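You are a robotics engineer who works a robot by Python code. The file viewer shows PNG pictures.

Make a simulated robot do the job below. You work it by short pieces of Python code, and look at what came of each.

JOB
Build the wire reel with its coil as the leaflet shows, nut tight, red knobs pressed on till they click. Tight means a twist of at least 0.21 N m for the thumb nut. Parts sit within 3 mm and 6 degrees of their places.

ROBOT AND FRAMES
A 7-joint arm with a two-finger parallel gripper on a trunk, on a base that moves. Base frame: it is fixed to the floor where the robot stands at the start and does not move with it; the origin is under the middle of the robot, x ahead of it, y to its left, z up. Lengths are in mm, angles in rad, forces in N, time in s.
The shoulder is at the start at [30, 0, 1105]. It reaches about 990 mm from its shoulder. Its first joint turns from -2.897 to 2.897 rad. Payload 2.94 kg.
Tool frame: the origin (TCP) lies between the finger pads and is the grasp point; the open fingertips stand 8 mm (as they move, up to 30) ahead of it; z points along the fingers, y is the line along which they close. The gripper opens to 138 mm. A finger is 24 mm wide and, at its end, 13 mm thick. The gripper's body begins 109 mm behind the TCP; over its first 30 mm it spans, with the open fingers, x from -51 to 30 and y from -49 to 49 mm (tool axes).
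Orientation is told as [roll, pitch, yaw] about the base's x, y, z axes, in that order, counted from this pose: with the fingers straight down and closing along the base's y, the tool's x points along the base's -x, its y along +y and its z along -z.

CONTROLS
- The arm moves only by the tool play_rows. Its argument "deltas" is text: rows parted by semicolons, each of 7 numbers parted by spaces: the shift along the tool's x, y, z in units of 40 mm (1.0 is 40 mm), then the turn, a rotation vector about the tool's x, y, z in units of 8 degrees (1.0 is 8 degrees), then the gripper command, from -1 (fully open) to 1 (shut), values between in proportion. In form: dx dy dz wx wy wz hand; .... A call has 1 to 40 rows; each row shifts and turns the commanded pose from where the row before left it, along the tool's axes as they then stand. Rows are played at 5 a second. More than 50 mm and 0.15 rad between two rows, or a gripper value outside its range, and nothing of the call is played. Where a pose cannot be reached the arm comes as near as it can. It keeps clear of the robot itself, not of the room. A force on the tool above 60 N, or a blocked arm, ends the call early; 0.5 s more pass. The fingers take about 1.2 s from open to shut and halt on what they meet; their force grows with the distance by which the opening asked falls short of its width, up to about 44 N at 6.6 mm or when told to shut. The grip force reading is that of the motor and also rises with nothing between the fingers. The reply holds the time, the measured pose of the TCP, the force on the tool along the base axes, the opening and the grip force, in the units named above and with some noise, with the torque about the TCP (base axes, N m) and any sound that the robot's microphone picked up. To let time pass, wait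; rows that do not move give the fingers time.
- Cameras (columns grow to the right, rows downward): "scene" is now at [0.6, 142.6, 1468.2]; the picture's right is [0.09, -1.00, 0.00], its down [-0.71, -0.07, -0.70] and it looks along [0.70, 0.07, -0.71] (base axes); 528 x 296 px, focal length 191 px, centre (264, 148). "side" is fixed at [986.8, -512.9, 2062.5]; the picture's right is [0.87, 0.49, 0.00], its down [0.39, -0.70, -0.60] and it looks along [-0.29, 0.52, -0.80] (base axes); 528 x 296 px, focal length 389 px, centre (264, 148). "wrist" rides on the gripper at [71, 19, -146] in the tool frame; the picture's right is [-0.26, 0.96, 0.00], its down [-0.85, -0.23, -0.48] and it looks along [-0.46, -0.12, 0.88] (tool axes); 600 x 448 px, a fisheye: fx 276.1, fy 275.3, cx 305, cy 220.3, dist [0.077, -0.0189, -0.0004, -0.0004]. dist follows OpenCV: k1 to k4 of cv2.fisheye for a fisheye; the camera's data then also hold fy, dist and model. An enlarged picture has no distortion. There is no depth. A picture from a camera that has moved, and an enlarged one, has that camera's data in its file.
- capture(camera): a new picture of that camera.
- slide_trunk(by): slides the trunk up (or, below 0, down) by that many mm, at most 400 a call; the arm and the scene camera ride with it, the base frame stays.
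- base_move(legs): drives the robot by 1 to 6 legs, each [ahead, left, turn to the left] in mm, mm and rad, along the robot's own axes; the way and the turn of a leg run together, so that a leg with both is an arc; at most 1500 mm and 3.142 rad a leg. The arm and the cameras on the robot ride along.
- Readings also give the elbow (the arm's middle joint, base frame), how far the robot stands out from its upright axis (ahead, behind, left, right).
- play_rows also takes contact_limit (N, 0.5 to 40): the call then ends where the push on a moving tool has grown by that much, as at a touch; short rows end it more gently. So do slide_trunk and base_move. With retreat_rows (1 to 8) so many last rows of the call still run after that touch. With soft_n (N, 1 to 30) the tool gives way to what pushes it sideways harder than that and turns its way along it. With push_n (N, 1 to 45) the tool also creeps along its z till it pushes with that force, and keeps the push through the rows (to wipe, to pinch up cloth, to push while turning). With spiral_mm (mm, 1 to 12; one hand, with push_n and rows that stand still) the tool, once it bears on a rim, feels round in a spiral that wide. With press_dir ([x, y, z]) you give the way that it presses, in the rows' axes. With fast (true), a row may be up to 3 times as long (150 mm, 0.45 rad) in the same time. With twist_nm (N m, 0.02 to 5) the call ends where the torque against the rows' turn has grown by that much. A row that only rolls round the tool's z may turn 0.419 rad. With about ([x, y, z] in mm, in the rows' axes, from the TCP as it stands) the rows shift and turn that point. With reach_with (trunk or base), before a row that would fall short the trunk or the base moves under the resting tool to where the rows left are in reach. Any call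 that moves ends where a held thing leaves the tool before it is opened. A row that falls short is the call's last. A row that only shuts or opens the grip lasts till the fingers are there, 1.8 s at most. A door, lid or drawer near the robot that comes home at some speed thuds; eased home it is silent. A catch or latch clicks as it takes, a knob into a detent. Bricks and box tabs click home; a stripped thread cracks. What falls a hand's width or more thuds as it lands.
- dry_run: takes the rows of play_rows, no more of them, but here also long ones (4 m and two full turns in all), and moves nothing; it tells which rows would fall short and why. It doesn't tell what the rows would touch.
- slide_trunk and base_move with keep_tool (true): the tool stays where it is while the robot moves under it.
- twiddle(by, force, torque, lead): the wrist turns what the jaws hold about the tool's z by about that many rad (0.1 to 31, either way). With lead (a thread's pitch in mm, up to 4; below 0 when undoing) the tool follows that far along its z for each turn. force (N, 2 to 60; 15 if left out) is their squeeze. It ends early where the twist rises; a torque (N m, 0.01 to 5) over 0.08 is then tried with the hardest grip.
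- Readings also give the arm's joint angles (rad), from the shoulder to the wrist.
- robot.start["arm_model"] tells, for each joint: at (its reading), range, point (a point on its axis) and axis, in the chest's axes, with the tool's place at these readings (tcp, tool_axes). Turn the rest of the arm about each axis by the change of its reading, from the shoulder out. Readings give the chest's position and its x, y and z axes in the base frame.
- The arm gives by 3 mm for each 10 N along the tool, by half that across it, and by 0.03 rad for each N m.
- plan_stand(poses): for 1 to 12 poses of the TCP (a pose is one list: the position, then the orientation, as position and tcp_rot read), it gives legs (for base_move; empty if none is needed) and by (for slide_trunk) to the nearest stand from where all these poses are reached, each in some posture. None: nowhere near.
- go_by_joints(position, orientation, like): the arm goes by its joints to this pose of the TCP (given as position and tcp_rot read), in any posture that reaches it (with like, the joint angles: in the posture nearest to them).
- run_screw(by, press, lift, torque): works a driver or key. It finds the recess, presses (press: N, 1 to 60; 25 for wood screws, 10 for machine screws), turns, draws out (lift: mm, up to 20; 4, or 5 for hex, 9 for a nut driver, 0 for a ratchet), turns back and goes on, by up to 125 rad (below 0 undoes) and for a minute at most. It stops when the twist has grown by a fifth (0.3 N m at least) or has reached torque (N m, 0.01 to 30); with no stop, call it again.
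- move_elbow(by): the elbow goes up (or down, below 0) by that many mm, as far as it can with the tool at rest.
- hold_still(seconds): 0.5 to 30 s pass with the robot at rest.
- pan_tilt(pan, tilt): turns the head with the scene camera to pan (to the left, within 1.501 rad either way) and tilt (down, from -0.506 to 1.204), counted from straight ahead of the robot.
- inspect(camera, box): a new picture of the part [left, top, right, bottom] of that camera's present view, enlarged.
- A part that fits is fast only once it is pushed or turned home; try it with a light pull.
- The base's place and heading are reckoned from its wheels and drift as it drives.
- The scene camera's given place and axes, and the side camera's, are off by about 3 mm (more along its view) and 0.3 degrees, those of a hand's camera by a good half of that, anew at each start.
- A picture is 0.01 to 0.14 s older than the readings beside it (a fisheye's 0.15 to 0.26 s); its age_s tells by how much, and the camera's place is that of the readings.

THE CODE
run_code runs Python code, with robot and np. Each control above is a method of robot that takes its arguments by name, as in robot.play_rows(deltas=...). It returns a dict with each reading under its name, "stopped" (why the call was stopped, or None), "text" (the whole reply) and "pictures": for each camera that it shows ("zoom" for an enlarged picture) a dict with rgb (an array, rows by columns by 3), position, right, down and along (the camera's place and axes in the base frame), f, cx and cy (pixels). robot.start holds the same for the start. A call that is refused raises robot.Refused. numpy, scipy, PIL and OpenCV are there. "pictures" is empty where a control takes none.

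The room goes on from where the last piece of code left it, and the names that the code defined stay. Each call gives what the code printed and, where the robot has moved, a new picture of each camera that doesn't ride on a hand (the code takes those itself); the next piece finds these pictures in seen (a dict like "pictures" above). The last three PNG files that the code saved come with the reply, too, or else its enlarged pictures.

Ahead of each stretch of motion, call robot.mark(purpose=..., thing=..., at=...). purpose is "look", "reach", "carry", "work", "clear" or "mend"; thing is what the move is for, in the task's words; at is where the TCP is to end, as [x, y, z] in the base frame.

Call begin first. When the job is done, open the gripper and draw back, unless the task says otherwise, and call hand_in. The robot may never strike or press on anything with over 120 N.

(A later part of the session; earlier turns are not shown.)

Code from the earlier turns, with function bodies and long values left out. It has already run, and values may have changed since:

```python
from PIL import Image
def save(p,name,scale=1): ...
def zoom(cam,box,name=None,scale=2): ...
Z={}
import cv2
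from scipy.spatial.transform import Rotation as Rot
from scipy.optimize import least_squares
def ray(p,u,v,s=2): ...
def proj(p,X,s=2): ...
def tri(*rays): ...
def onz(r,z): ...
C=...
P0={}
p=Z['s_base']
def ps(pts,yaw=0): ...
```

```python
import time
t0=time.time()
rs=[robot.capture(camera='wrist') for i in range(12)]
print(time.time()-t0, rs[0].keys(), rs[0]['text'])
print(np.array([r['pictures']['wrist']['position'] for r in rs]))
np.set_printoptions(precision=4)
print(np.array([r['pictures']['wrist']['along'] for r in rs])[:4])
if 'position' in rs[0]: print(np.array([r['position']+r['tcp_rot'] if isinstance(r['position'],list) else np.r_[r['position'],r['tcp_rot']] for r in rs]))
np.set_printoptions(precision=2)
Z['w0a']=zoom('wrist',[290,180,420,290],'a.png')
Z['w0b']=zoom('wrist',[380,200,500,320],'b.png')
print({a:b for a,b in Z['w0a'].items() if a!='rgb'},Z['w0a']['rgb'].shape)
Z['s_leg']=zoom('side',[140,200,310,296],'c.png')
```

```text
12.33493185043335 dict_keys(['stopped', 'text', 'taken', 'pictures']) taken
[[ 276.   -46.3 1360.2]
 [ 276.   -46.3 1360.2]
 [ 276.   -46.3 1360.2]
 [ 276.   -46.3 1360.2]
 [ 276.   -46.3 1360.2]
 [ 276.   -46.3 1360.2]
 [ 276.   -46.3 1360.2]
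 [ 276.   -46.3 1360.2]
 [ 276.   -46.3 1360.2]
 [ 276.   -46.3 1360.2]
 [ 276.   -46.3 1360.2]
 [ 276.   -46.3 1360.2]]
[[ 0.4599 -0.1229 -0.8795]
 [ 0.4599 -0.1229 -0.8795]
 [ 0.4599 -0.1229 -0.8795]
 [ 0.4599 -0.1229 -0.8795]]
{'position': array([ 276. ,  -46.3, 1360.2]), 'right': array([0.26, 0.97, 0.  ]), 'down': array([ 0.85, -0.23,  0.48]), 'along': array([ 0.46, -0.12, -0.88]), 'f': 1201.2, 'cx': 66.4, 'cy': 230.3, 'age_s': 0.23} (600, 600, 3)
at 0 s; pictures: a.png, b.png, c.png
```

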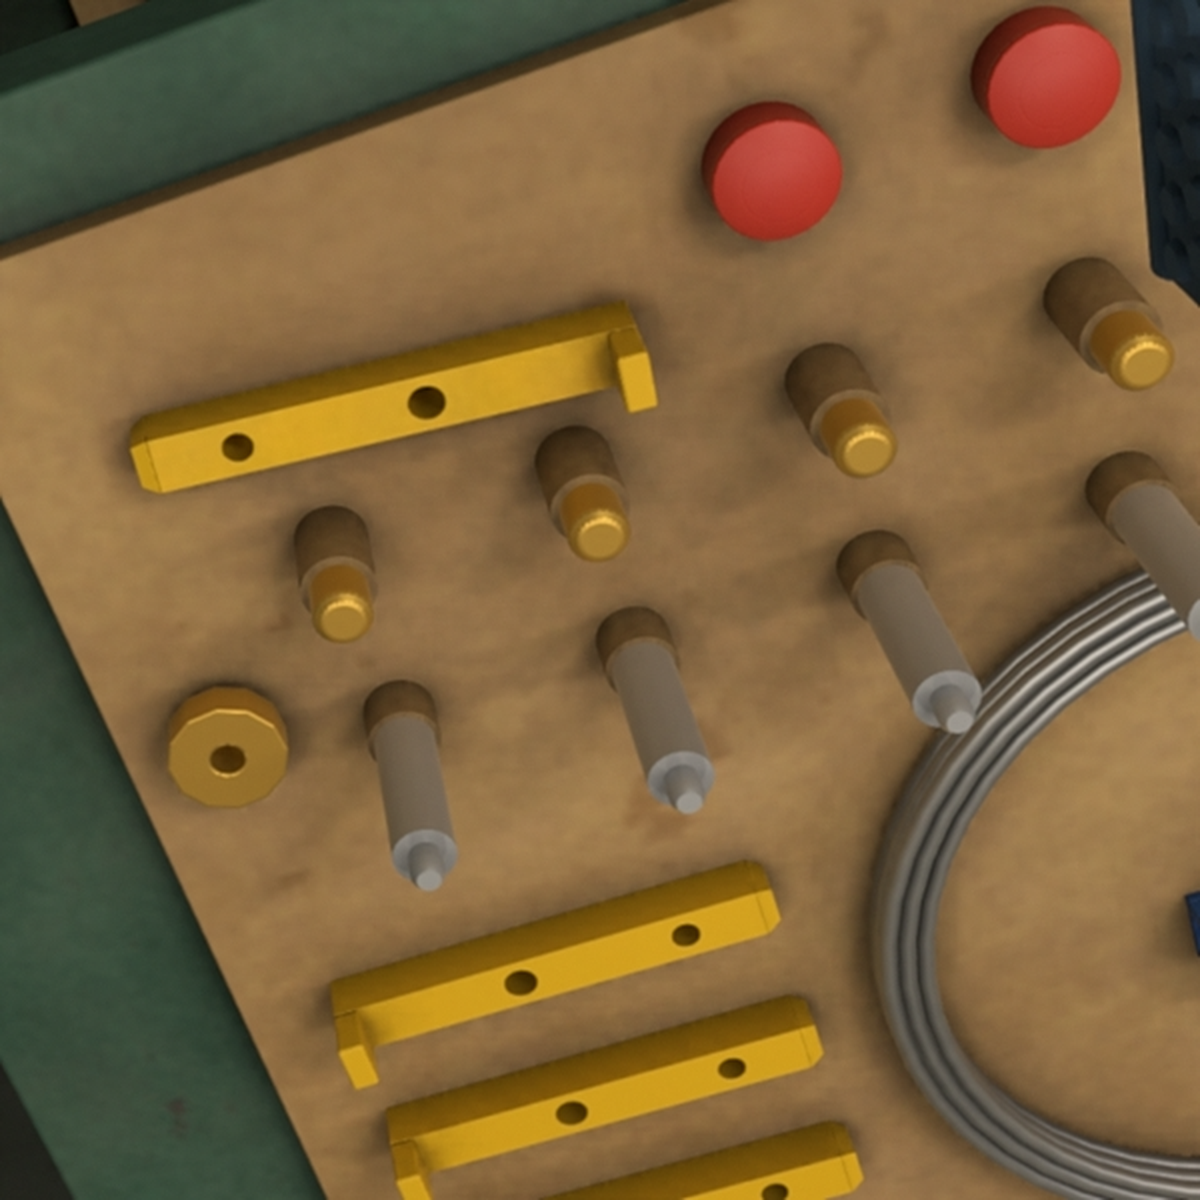

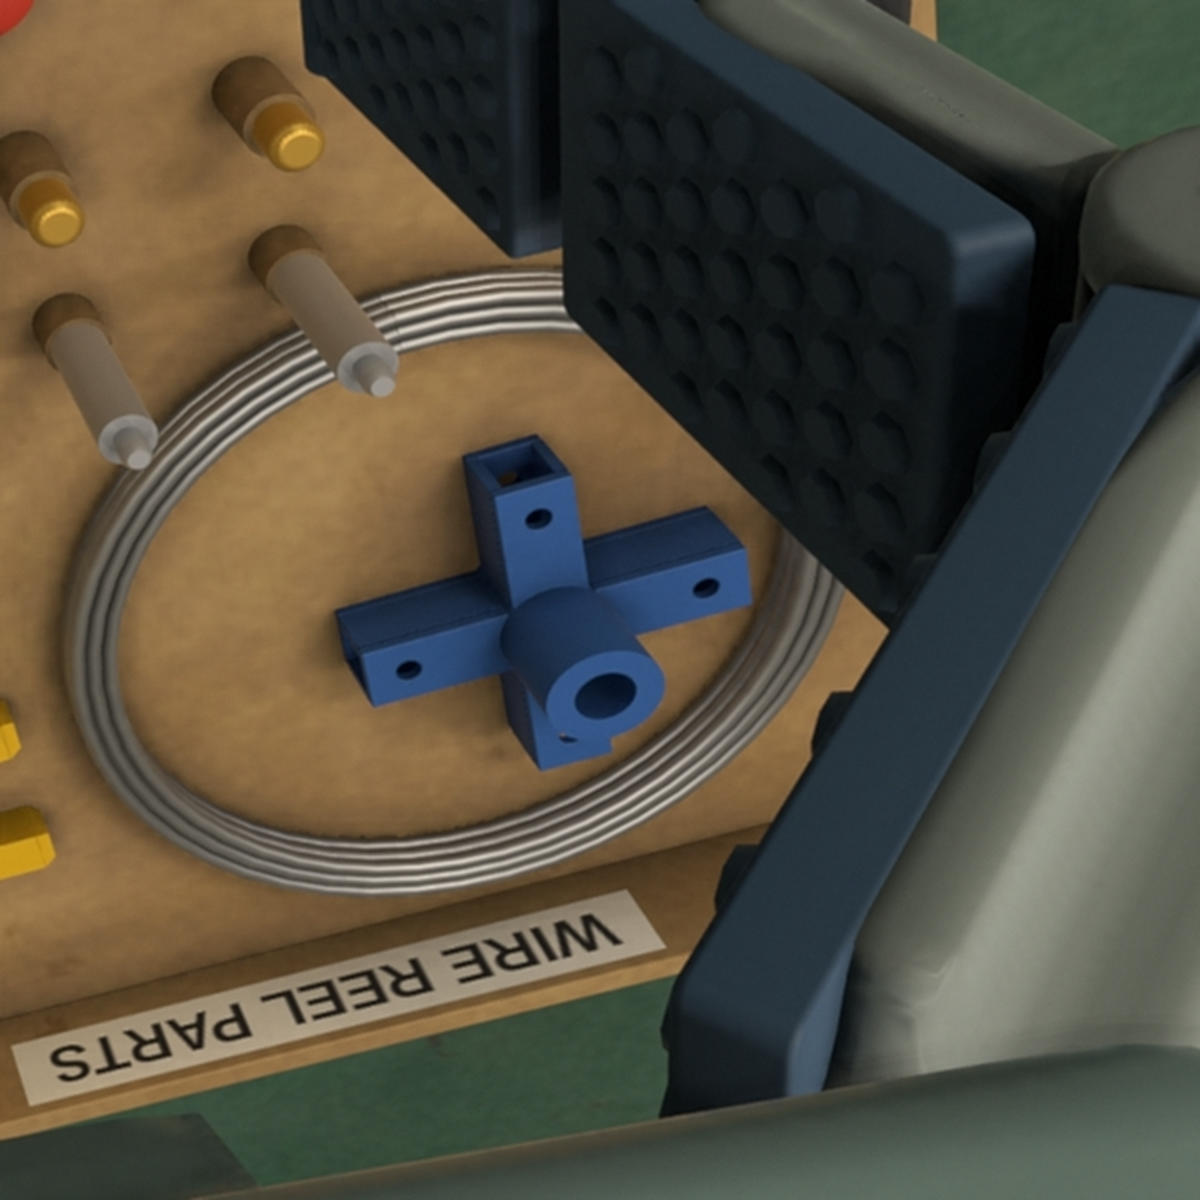

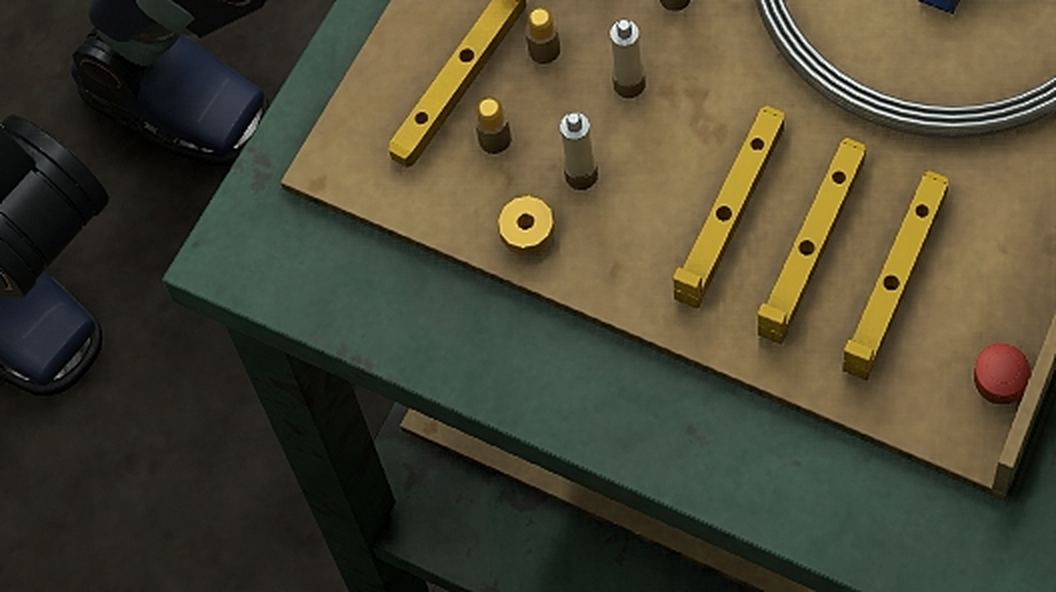

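```python
W0={'kB':('w0a',1050,88),'kC':('w0a',775,181),'pin1':('w0a',1141,361),'pin2':('w0a',866,451),'pin3':('w0a',599,537),'pin4':('w0a',343,619),
'post2':('w0a',958,721),'post3':('w0a',688,801),'post4':('w0a',429,879),'post1':('w0b',382,385),'nut':('w0a',228,759),'aDo':('w0a',426,402),'aDi':('w0a',237,447),
'a1i':('w0a',686,934),'a1o':('w0a',521,982),'a2i':('w0a',732,1068),'a2o':('w0a',571,1112),'hub':('w0b',605,696),'hubF':('w0b',538,518),'hubL':('w0b',706,587),'hubR':('w0b',409,669)}
OBS={k:list(v) for k,v in C.items()}
for k,v in W0.items(): OBS[k].append(v)
def camcorr(p,x):
    q=dict(p); R=np.stack([p['right'],p['down'],p['along']],1)
    U,_,Vt=np.linalg.svd(R); R=U@Vt
    R2=R@Rot.from_rotvec(x[3:6]).as_matrix()
    q['position']=np.array(p['position'])+R@x[:3]; q['right'],q['down'],q['along']=R2.T
    return q
names=list(OBS)
def res(x):
    cc={'s':x[0:6],'c':x[6:12],'w':x[12:18]}; out=[]
    cams={k:camcorr(Z[k],cc[k[0]]) for k in Z}
    for i,k in enumerate(names):
        X=x[18+3*i:21+3*i]
        for a,u,v in OBS[k]:
            sg=4 if k[0]=='k' or k=='trayFL' else 1.0
            out+=list((proj(cams[a],X)[0]-[u,v])/sg)
    for k,s in [('s',1),('c',1),('w',.55)]:
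        out+=list(cc[k][:3]/(s*np.array([2,2,4.])))+list(cc[k][3:]/(s*0.0035))
    return np.array(out)
x0=np.r_[np.zeros(18),np.concatenate([P0[k] for k in names])]
sol=least_squares(res,x0,x_scale=np.r_[np.tile([1,1,1,.001,.001,.001],3),np.ones(3*len(names))])
x=sol.x; print(np.sqrt(np.mean(sol.fun**2)))
for i in range(3): print(x[6*i:6*i+3],np.degrees(x[6*i+3:6*i+6]))
P1={k:x[18+3*i:21+3*i] for i,k in enumerate(names)}
CC0={'s':x[0:6],'c':x[6:12],'w':x[12:18]}
d=P1['post1']-P1['post4']; print('yaw',np.arctan2(-d[0],d[1]),np.linalg.norm(d))
BY=0.101
Rb=Rot.from_euler('z',BY).as_matrix()
for k in names: print(k,P1[k],Rb.T@P1[k])
```

```text
0.5231846213952157
[-0.46 -1.04 -2.04] [ 0.13 -0.05 -0.1 ]
[2.1  3.15 0.88] [0.16 0.04 0.16]
[ 0.8   0.7  -0.31] [ 0.13 -0.07  0.  ]
yaw 0.10155772999978367 179.34176673739196
swash [490.6  232.02 875.51] [511.5  181.37 875.51]
bwash [565.08 239.69 876.64] [586.37 181.49 876.64]
kA [576.42 196.32 877.98] [593.28 137.2  877.98]
kB [492.54  97.23 876.97] [499.83  47.07 876.97]
kC [498.17  38.17 877.09] [499.48 -12.25 877.09]
kD [866.58 -58.94 877.97] [ 856.22 -146.02  877.97]
hub [734.2  169.03 915.04] [747.5   94.14 915.04]
hubL [729.86 210.65 886.27] [747.38 135.99 886.27]
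hubR [738.18 127.58 886.2 ] [747.28  52.5  886.2 ]
hubF [692.5  164.91 886.13] [705.6   94.24 886.13]
pin1 [548.68 103.05 901.8 ] [556.27  47.2  901.8 ]
pin2 [554.97  43.83 901.75] [556.56 -12.35 901.75]
pin3 [561.   -15.63 901.66] [556.56 -72.11 901.66]
pin4 [566.95 -75.02 901.71] [ 556.49 -131.8   901.71]
post1 [601.39 108.6  931.91] [609.27  47.41 931.91]
post2 [607.59  48.92 931.82] [609.43 -12.59 931.82]
post3 [613.61 -10.47 931.73] [609.43 -72.29 931.73]
post4 [619.57 -69.82 931.75] [ 609.37 -131.93  931.75]
nut [ 612.52 -112.58  879.64] [ 598.04 -173.76  879.64]
aDo [530.03 -45.85 878.77] [522.71 -99.06 878.77]
aDi [530.14 -89.65 878.3 ] [ 518.4  -142.65  878.3 ]
a1i [696.68 -13.33 878.59] [691.78 -83.51 878.59]
a1o [701.01 -56.76 878.76] [ 691.71 -127.15  878.76]
a2i [744.21  -8.48 878.73] [739.56 -83.47 878.73]
a2o [748.46 -52.24 878.71] [ 739.38 -127.44  878.71]
a3i [791.82  -3.73 878.68] [787.4  -83.55 878.68]
a3o [796.21 -47.36 878.79] [ 787.38 -127.4   878.79]
trayFL [438.36 261.36 863.9 ] [462.48 215.83 863.9 ]
at 0 s; pictures: none, as the robot has not moved
```

```python
def cam(k): return camcorr(Z[k],CC0[k[0]])
print('corner',Rb.T@onz(ray(cam('s_leg'),163,281),857),'edge',Rb.T@onz(ray(cam('s_leaf'),314,268),857),Rb.T@onz(ray(cam('c_leaf'),306,518),857),Rb.T@onz(ray(cam('c_leaf'),1000,512),857))
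for z in [865,867,869]: print(z,Rb.T@onz(ray(cam('s_base'),494,315),z), Rb.T@onz(ray(cam('s_base'),506,257),z+20))
for nm,a,b in [('TR',(373,322),(701,86)),('TL',(522,52),(102,90)),('BR',(211,474),(739,480)),('footR',(392,537),(784,312))]:
    X,e=tri(ray(cam('s_leaf'),*a),ray(cam('c_leaf'),*b)); print(nm,Rb.T@X,e)
R0=np.diag([-1.,1,-1])
def Rrpy(r): return Rot.from_euler('xyz',r).as_matrix()@R0
def Rtool(yaw,tilt=0):
    # yaw in bench frame (rad); tilt>0 leans the fingertips away from the camera side (wrist moves to camera side)
    return Rot.from_euler('z',BY+yaw).as_matrix()@Rot.from_euler('y',-tilt).as_matrix()@R0
def B(n,t,z): return Rb@np.array([n,t,z],float)
def toB(X): return (Rb.T@np.array(X,float).T).T
def g_of(gap): return float(np.clip(1-2*gap/138.,-1,1))
S={'p':np.array(robot.start['position'],float),'R':Rrpy(robot.start['tcp_rot']),'gap':138.}
LOG=[]
def upd(r,show=True):
    S['p']=np.array(r['position'],float); S['R']=Rrpy(r['tcp_rot']); S['r']=r
    LOG.append({k:v for k,v in r.items() if k!='pictures'})
    if show:
        print('t=%.1f'%r['clock'],'B',toB(S['p']),'rot',np.round(r['tcp_rot'],3).tolist(),'F',toB(r['contact_force']),'T',toB(r['torque']),'gap',r['finger_gap'],r['grasp_force'],'| stop:',r['stopped'])
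        extra=[l for l in r['text'].split('\n') if not l.startswith(('clock','position','tcp_rot','contact_force','torque:','finger_gap','grasp_force','joint angles','elbow','trunk travel','robot x','stands out','chest','head pan'))]
        if extra: print('   ',extra)
    return r
from scipy.spatial.transform import Slerp
from scipy.ndimage import gaussian_filter1d
def path(wps,v=200.,w=0.6,blend=25.,p0=None,Rs=None,gap0=None,acc=500.):
    """wps: (p,R or None,gap or None); rounded corners, eased ends; returns poses at 5 Hz"""
    P=[S['p'] if p0 is None else np.array(p0,float)];RR=[S['R'] if Rs is None else Rs];G=[S['gap'] if gap0 is None else gap0]
    for p,R,g in wps:
        P.append(np.array(p,float));RR.append(RR[-1] if R is None else R);G.append(G[-1] if g is None else g)
    P=np.array(P);rots=Rot.from_matrix(np.array(RR))
    L=[max(np.linalg.norm(P[i+1]-P[i]),(rots[i].inv()*rots[i+1]).magnitude()*v/w,1e-3) for i in range(len(P)-1)]
    s=np.r_[0,np.cumsum(L)];T=s[-1]
    N=max(int(T*2),20);ss=np.linspace(0,T,N)
    pp=np.stack([np.interp(ss,s,P[:,i]) for i in range(3)],1)
    if len(P)>2 and blend>0:
        k=N-1
        ext=np.vstack([2*pp[0]-pp[k:0:-1],pp,2*pp[-1]-pp[-2:-k-2:-1]])
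        pp=gaussian_filter1d(ext,blend/2/(T/(N-1)),axis=0)[k:k+N]
    ta=min(v/acc,np.sqrt(T/acc));vm=acc*ta;TT=T/vm+ta
    n=max(int(np.ceil(TT/0.2)),1);tt=np.arange(1,n+1)/n*TT
    sv=np.where(tt<ta,.5*acc*tt**2,np.where(tt>TT-ta,T-.5*acc*(TT-tt)**2,vm*(tt-ta/2)));sv=np.clip(sv,0,T)
    sl=Slerp(s,rots)
    return [(np.array([np.interp(x,ss,pp[:,i]) for i in range(3)]),sl(x).as_matrix(),float(np.interp(x,s,G))) for x in sv]
def rows(poses,p0=None,Rs=None):
    p=S['p'] if p0 is None else p0;R=S['R'] if Rs is None else Rs;out=[]
    for q,Q,g in poses:
        d=R.T@(q-p)/40;wv=Rot.from_matrix(R.T@Q).as_rotvec()/np.radians(8)
        out.append(' '.join('%.5f'%a for a in [*d,*wv,g_of(g)]));p,R=q,Q
    return '; '.join(out)
def play(poses,show=True,**kw):
    assert len(poses)<=40,len(poses)
    r=robot.play_rows(deltas=rows(poses),**kw);S['gap']=poses[-1][2]
    return upd(r,show)
def go(wps,show=True,kw={},**k): return play(path(wps,**k),show,**kw)
def dry(wps,**k):
    ps=path(wps,**k); r=robot.dry_run(deltas=rows(ps)); print(len(ps),r['text'])
def mark(purpose,thing,at): robot.mark(purpose=purpose,thing=thing,at=[float(round(a,1)) for a in at])
print(Rtool(0,0.3)[:,2], B(132,352,0))
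```

```text
corner [ 431.61 -273.01  857.  ] edge [431.91 699.55 857.  ] [425.89 697.13 857.  ] [425.45 167.89 857.  ]
865 [836.91 481.2  865.  ] [834.91 489.93 885.  ]
867 [837.06 479.38 867.  ] [835.07 488.07 887.  ]
869 [837.22 477.56 869.  ] [835.23 486.2  889.  ]
TR [ 609.84  374.91 1116.36] [0.51, 0.51]
TL [ 605.07  789.93 1118.39] [0.44, 0.44]
BR [455.92 373.89 860.2 ] [0.81, 0.81]
footR [647.24 372.82 858.27] [0.22, 0.22]
[ 0.29  0.03 -0.96] [ 95.84 363.52   0.  ]
at 0 s; pictures: none, as the robot has not moved
```

```python
mark('reach','brass washer',B(586,181,900))
r=upd(robot.slide_trunk(by=110,keep_tool=True)); print(r['text'])
r=upd(robot.base_move(legs=[[0,0,0.101],[130,352,0]])); print(r['text'])
```

```text
t=2.3 B [ 339.44  -99.03 1212.5 ] rot [-0.002, 0.001, -0.001] F [ 0.56 -0.46 -0.3 ] T [ 0.03  0.01 -0.02] gap 137.8 0.0 | stop: None
clock: 2.3
position: [347.7, -64.3, 1212.5]
tcp_rot: [-0.002, 0.001, -0.001]
contact_force: [0.6, -0.4, -0.3]
torque: [0.03, 0.01, -0.02]
finger_gap: 137.8
grasp_force: 0.0
joint angles: [-0.483, -0.173, -0.609, 2.065, -0.105, 1.222, -0.082]
elbow: [7.9, -34.0, 1573.7]
trunk travel left (down, up): [-435.0, 19.0]
robot x, y, heading: [2.4, -0.8, -0.004]
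stands out: [399.0, 283.0, 283.0, 283.0]
chest position: [-0.1, -0.5, 1212.6]
chest axes: [[1.0, 0.0, 0.0], [0.0, 1.0, 0.0], [0.0, 0.0, 1.0]]
head pan, tilt: [0.093, 0.794]
t=6.6 B [ 478.09  288.16 1213.4 ] rot [0.0, 0.0, 0.101] F [-0.68  0.27 -0.5 ] T [ 0.03 -0.03 -0.03] gap 137.8 0.1 | stop: None
clock: 6.6
position: [446.6, 334.9, 1213.4]
tcp_rot: [0.0, 0.0, 0.101]
contact_force: [-0.7, 0.2, -0.5]
torque: [0.03, -0.03, -0.03]
finger_gap: 137.8
grasp_force: 0.1
joint angles: [-0.483, -0.173, -0.609, 2.063, -0.105, 1.223, -0.082]
elbow: [105.5, 332.1, 1575.1]
trunk travel left (down, up): [-433.0, 20.0]
robot x, y, heading: [93.0, 365.1, 0.1]
stands out: [399.0, 283.0, 283.0, 283.0]
chest position: [94.8, 364.0, 1212.6]
chest axes: [[0.9949, 0.1007, 0.0002], [-0.1007, 0.9949, 0.0001], [-0.0002, -0.0001, 1.0]]
head pan, tilt: [0.093, 0.794]
at 7 s; pictures: scene, side
```

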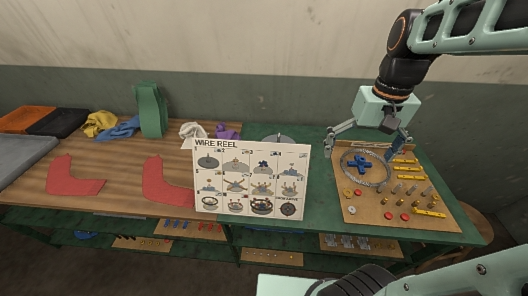

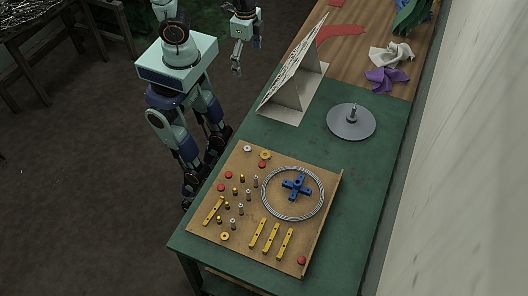

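```python
from PIL import ImageDraw
def cap(c='wrist'): return robot.capture(camera=c)['pictures'][c]
CW=np.array(CC0['w']); CS=np.array(CC0['s']); CCn=np.array(CC0['c'])
def wc(p): return camcorr(p,CW)
def look(c,X,half=50,full=None):
    f=full or cap(c)
    u,v=proj(f,X,1)[0]
    H,Wd=f['rgb'].shape[:2]
    hx=half; hy=half if c=='wrist' else half*296/528
    u=np.clip(u,hx,Wd-hx); v=np.clip(v,hy,H-hy)
    return robot.inspect(camera=c,box=[int(u-hx),int(v-hy),int(u+hx),int(v+hy)])['pictures']['zoom']
def show(p,name,curves=(),pts=(),scale=1.5,corr=None):
    q=camcorr(p,corr) if corr is not None else p
    im=Image.fromarray(np.asarray(p['rgb']).astype('uint8')); im=im.resize((int(im.width*scale),int(im.height*scale)),Image.LANCZOS)
    d=ImageDraw.Draw(im)
    for c in curves:
        for u,v in proj(q,c,scale): d.ellipse([u-1,v-1,u+.5,v+.5],fill=(0,255,0))
    for X in pts:
        u,v=proj(q,X,scale)[0]; d.line([u-6,v,u+6,v],fill=(255,0,255)); d.line([u,v-6,u,v+6],fill=(255,0,255))
    if name: im.save(name)
    return im
f=cap(); Z['w1']=f
show(f,'a.png',pts=list(P1.values()),corr=CW)
Z['w1a']=look('wrist',P1['bwash'],55,f); show(Z['w1a'],'b.png',pts=list(P1.values()),corr=CW,scale=2)
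Z['w1b']=look('wrist',P1['pin2'],55,f); show(Z['w1b'],'c.png',pts=list(P1.values()),corr=CW,scale=2)
```

```text
at 7 s; pictures: a.png, b.png, c.png
```

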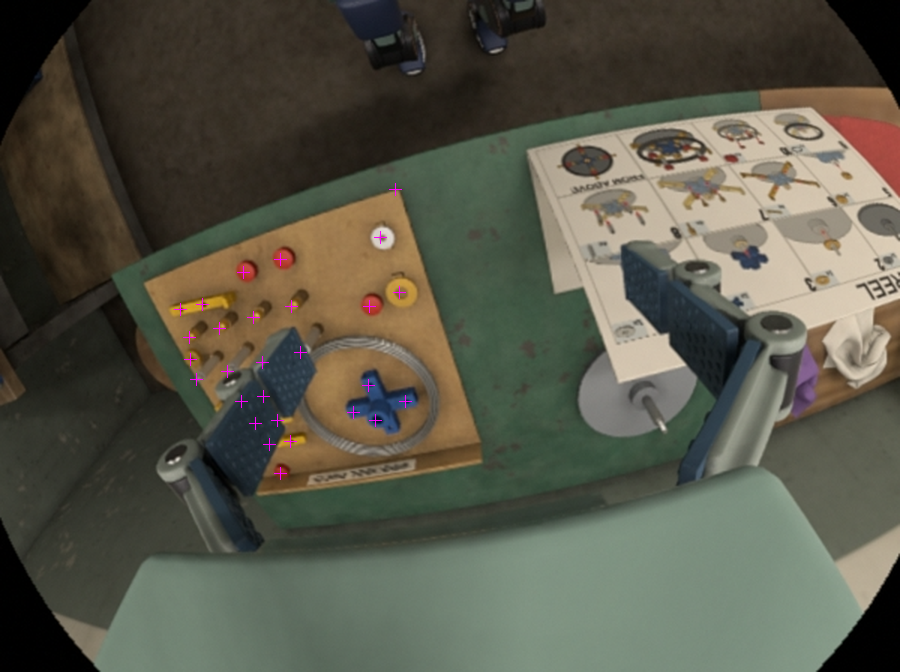

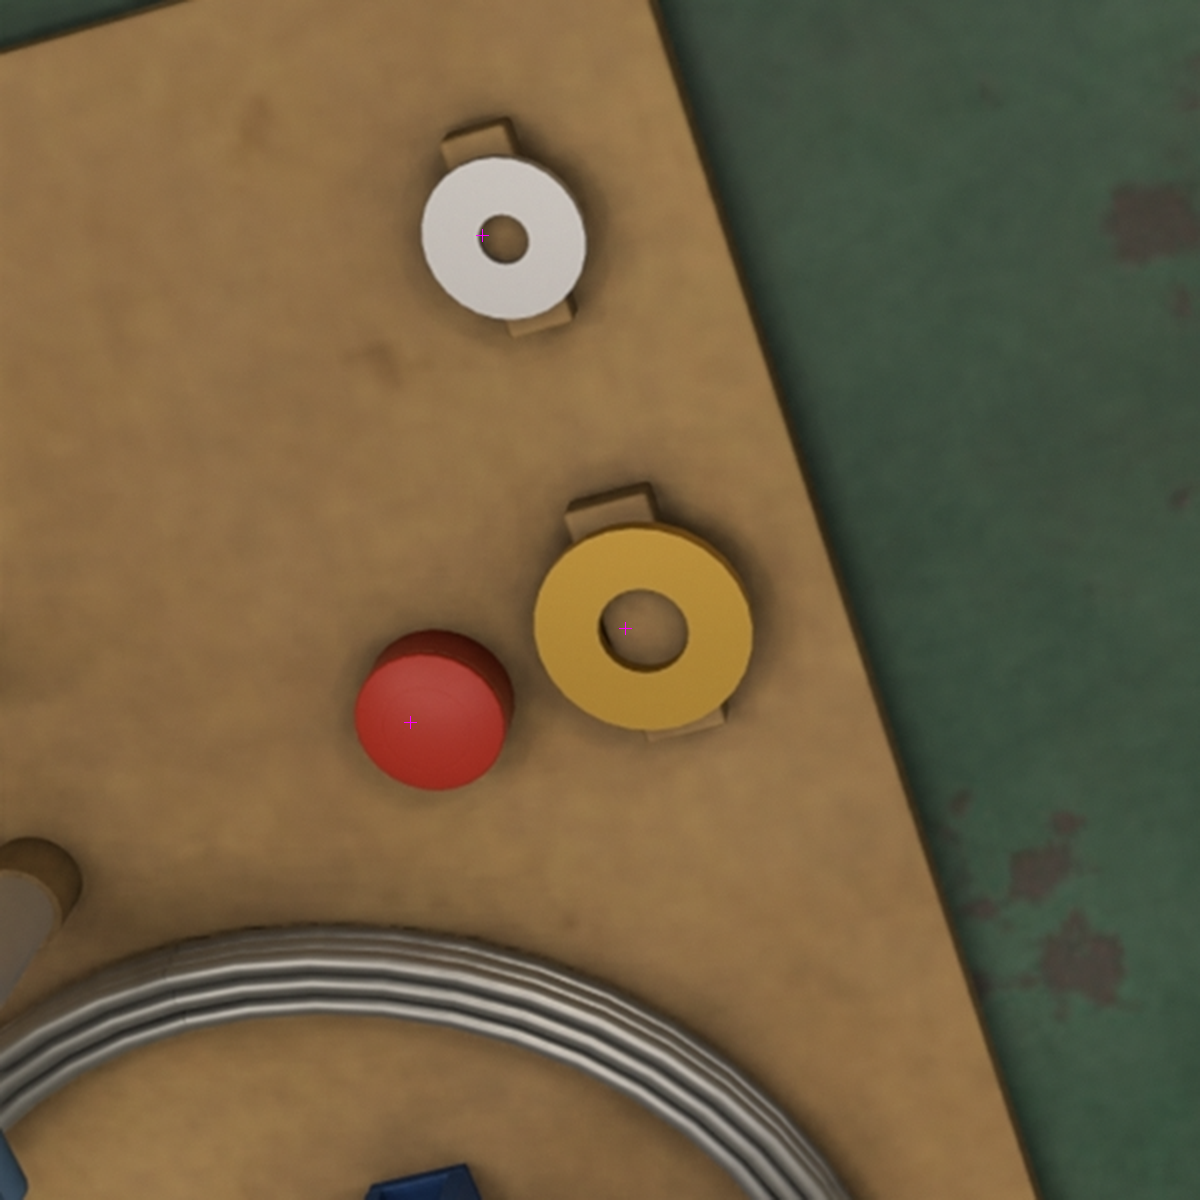

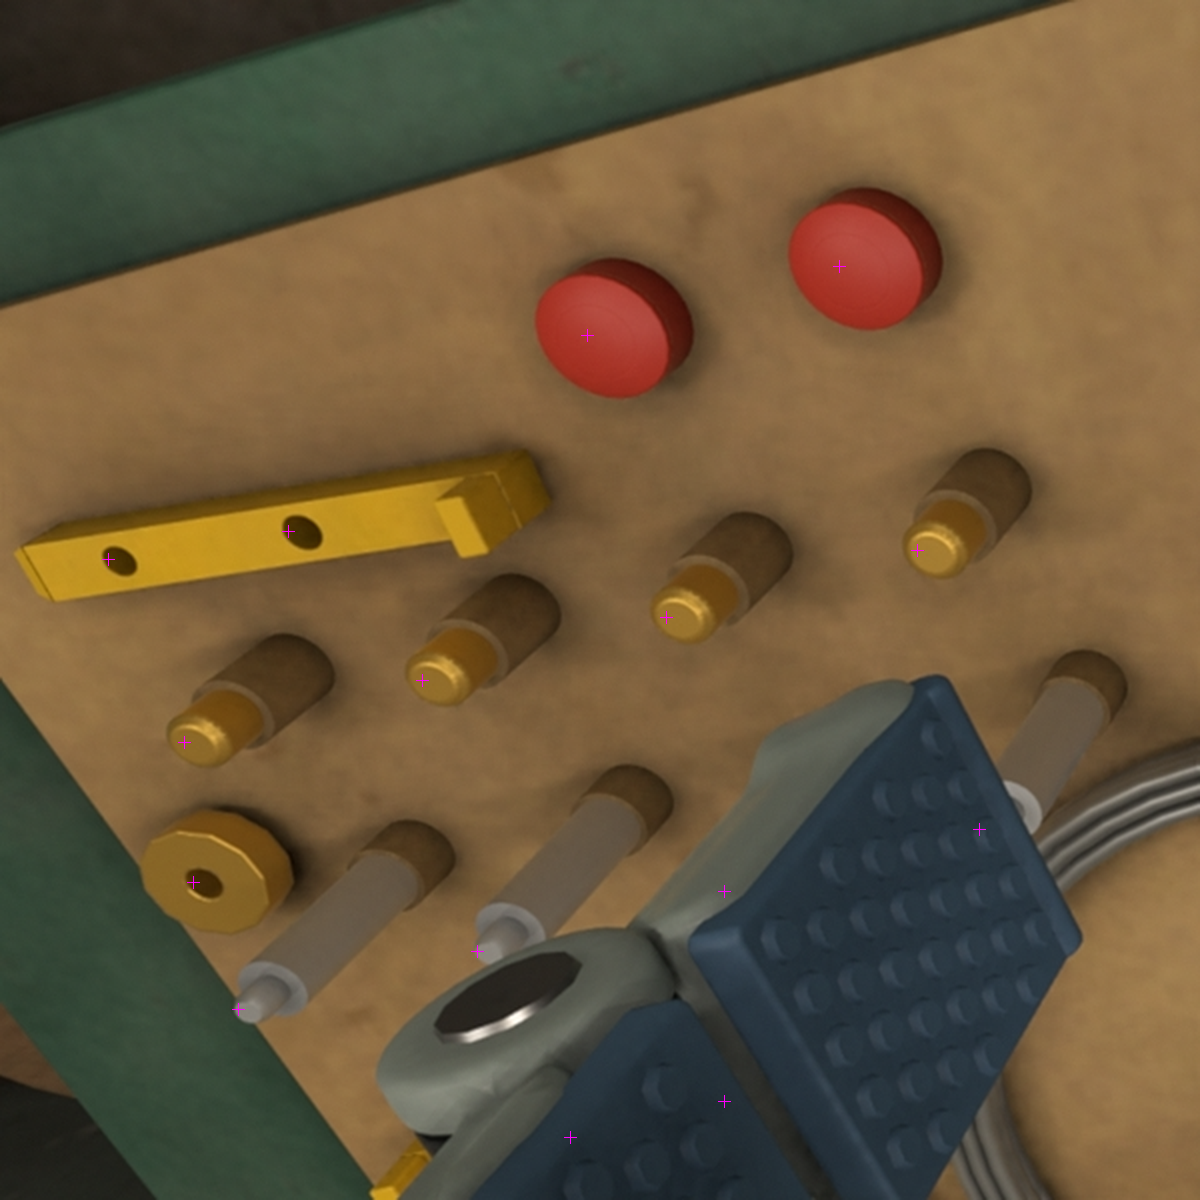

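```python
Z['w1c']=look('wrist',P1['hub'],50,f); show(Z['w1c'],'a.png',scale=2)
Z['w1d']=look('wrist',B(836,486,910),50,f); show(Z['w1d'],'b.png',scale=2)
mark('reach','brass washer',B(586,185,897))
r=go([(B(586,185,965),Rtool(np.radians(-35)),54)])
f=cap(); Z['w2']=f
show(f,'c.png',pts=list(P1.values()),corr=CW,scale=2)
```

```text
t=9.0 B [586.87 185.27 963.7 ] rot [-0.003, 0.006, -0.51] F [-0.67  1.27 -0.5 ] T [-0.01 -0.01  0.01] gap 54.0 0.1 | stop: None
    ["joints allow a turn about the tool's z of: [3.665, -4.189]"]
at 9 s; pictures: scene, side, a.png, b.png, c.png
```

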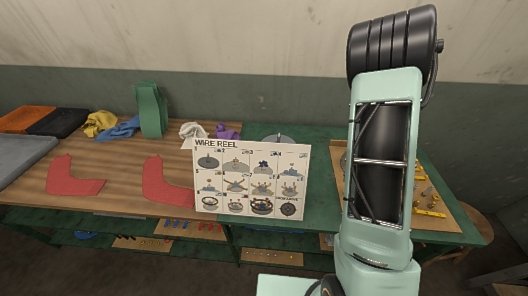

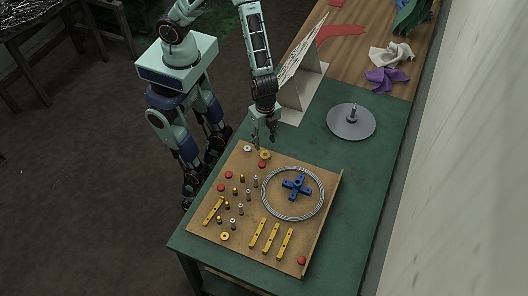

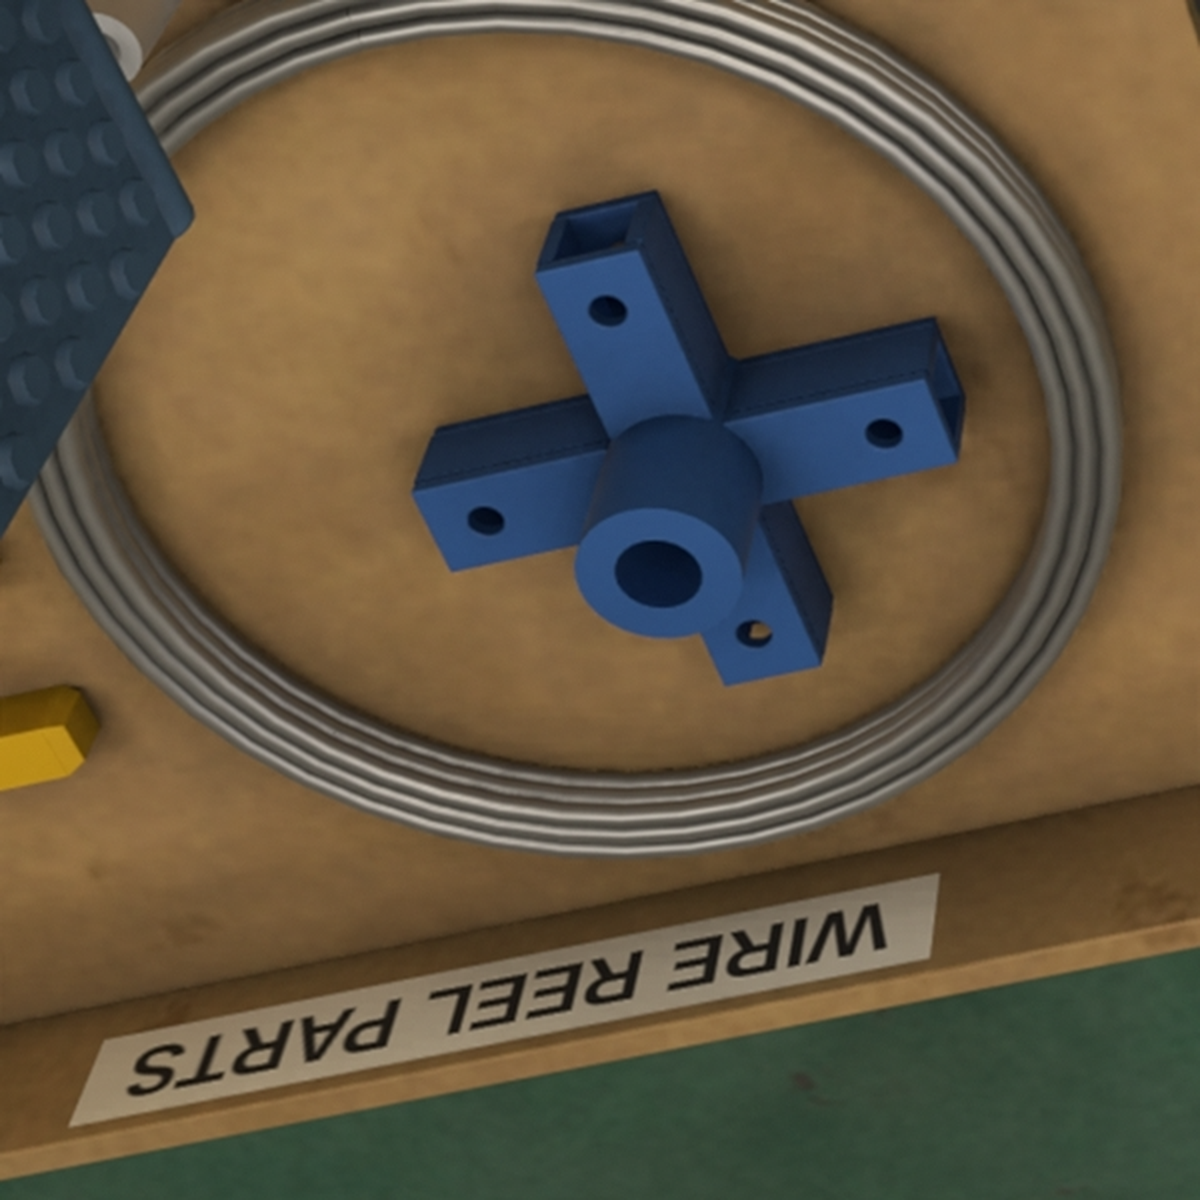

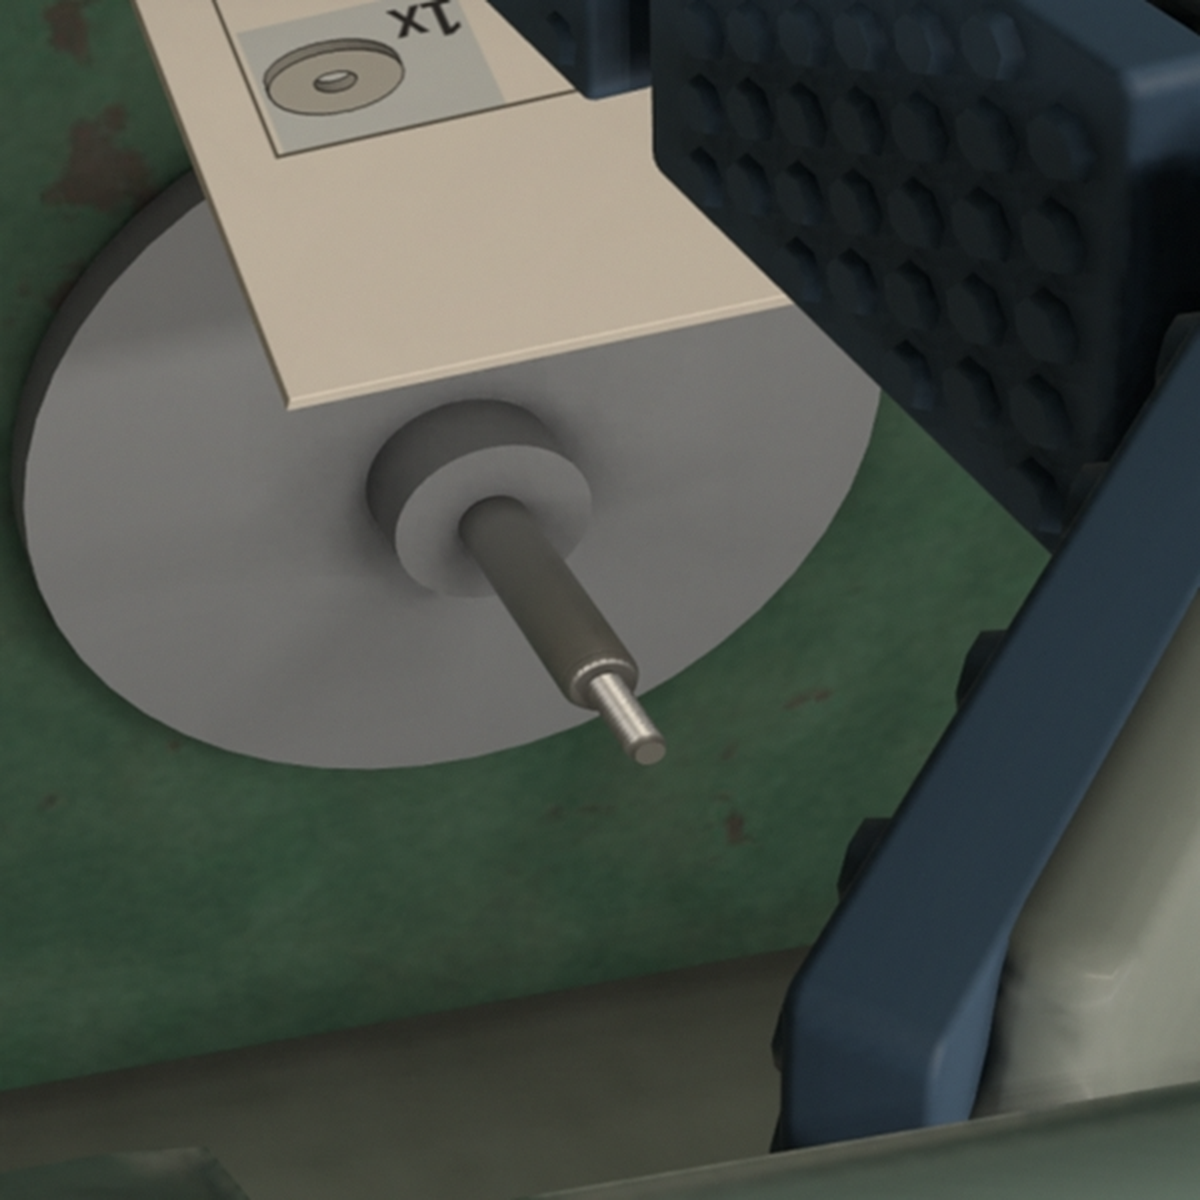

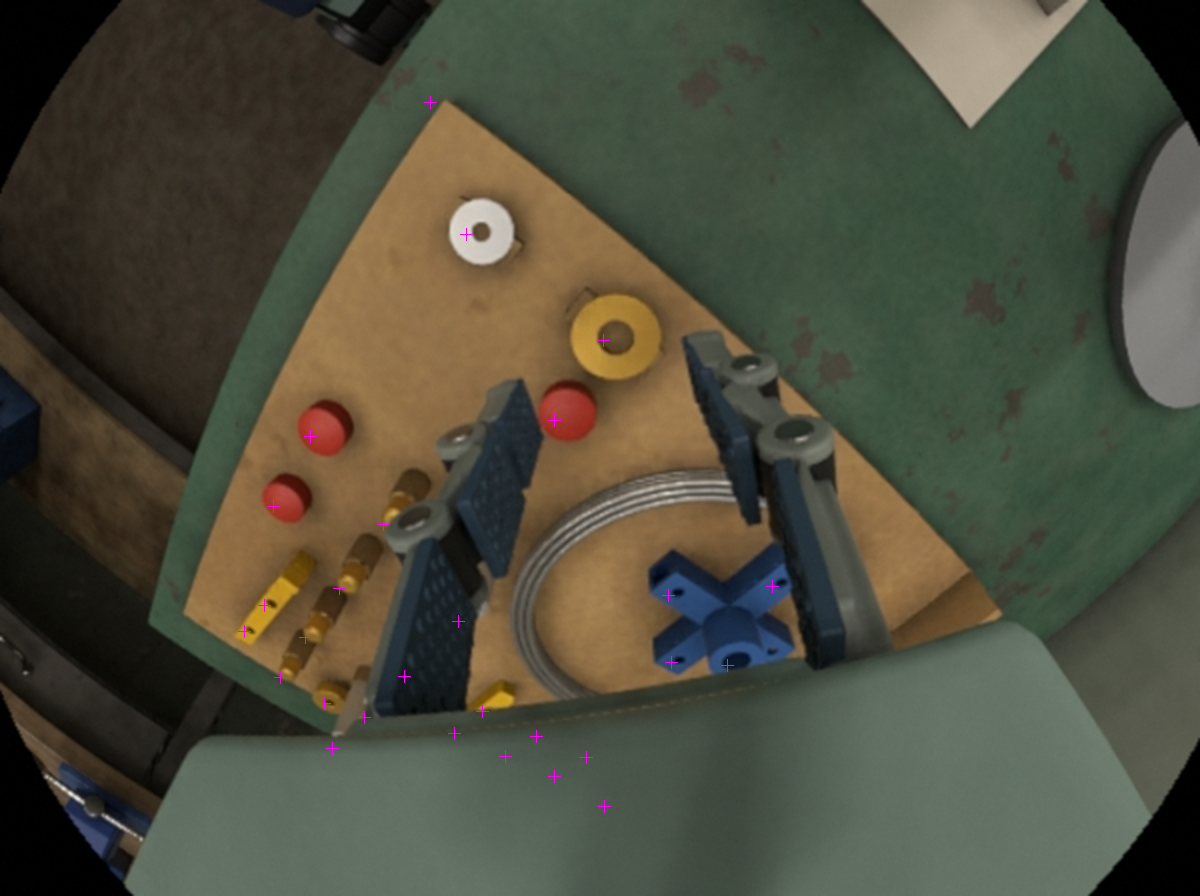

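```python
Z['w2a']=robot.inspect(camera='wrist',box=[240,130,380,270])['pictures']['zoom']
Z['w2b']=look('wrist',P1['swash'],50,f)
Z['w2c']=look('wrist',P1['hubF']+[20,0,0],55,f)
Z['w2d']=look('wrist',P1['pin3']+[-20,0,0],60,f)
Z['s2']=look('side',S['p']+[0,0,-20],44)
show(Z['w2a'],'a.png',scale=2); show(Z['w2d'],'b.png',scale=2); show(Z['s2'],'c.png',scale=2,pts=[S['p'],S['p']+S['R']@[0,27,30],S['p']+S['R']@[0,-27,30]],corr=CS)
print(robot.start['position'],S['p'],Z['w2']['position'],S['R'].T@(Z['w2']['position']-S['p']))
for k,i in [('w0',None),('w1',1),('w2',2)]:
    r_=robot.start if i is None else LOG[i]
    R=Rrpy(r_['tcp_rot']);p=Z[k]
    np.set_printoptions(precision=4)
    print(R.T@(p['position']-np.array(r_['position'])),R.T@p['right'],R.T@p['down'],R.T@p['along'])
np.set_printoptions(precision=2)
```

```text
[347.2, -64.0, 1213.5] [565.2 243.5 963.7] [ 513.6  293.9 1110.5] [  70.52   18.36 -146.44]
[  71.3643   17.3355 -146.6637] [-0.2606  0.9654 -0.004 ] [-0.8483 -0.231  -0.4764] [-0.4609 -0.1207  0.8793]
[  70.5542   17.9051 -145.6   ] [-0.2614  0.9653  0.    ] [-0.8494 -0.23   -0.475 ] [-0.4585 -0.1242  0.8799]
[  70.5173   18.3572 -146.4353] [-0.2616  0.9652 -0.0037] [-0.8489 -0.2317 -0.475 ] [-0.4593 -0.1212  0.88  ]
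at 9 s; pictures: a.png, b.png, c.png
```

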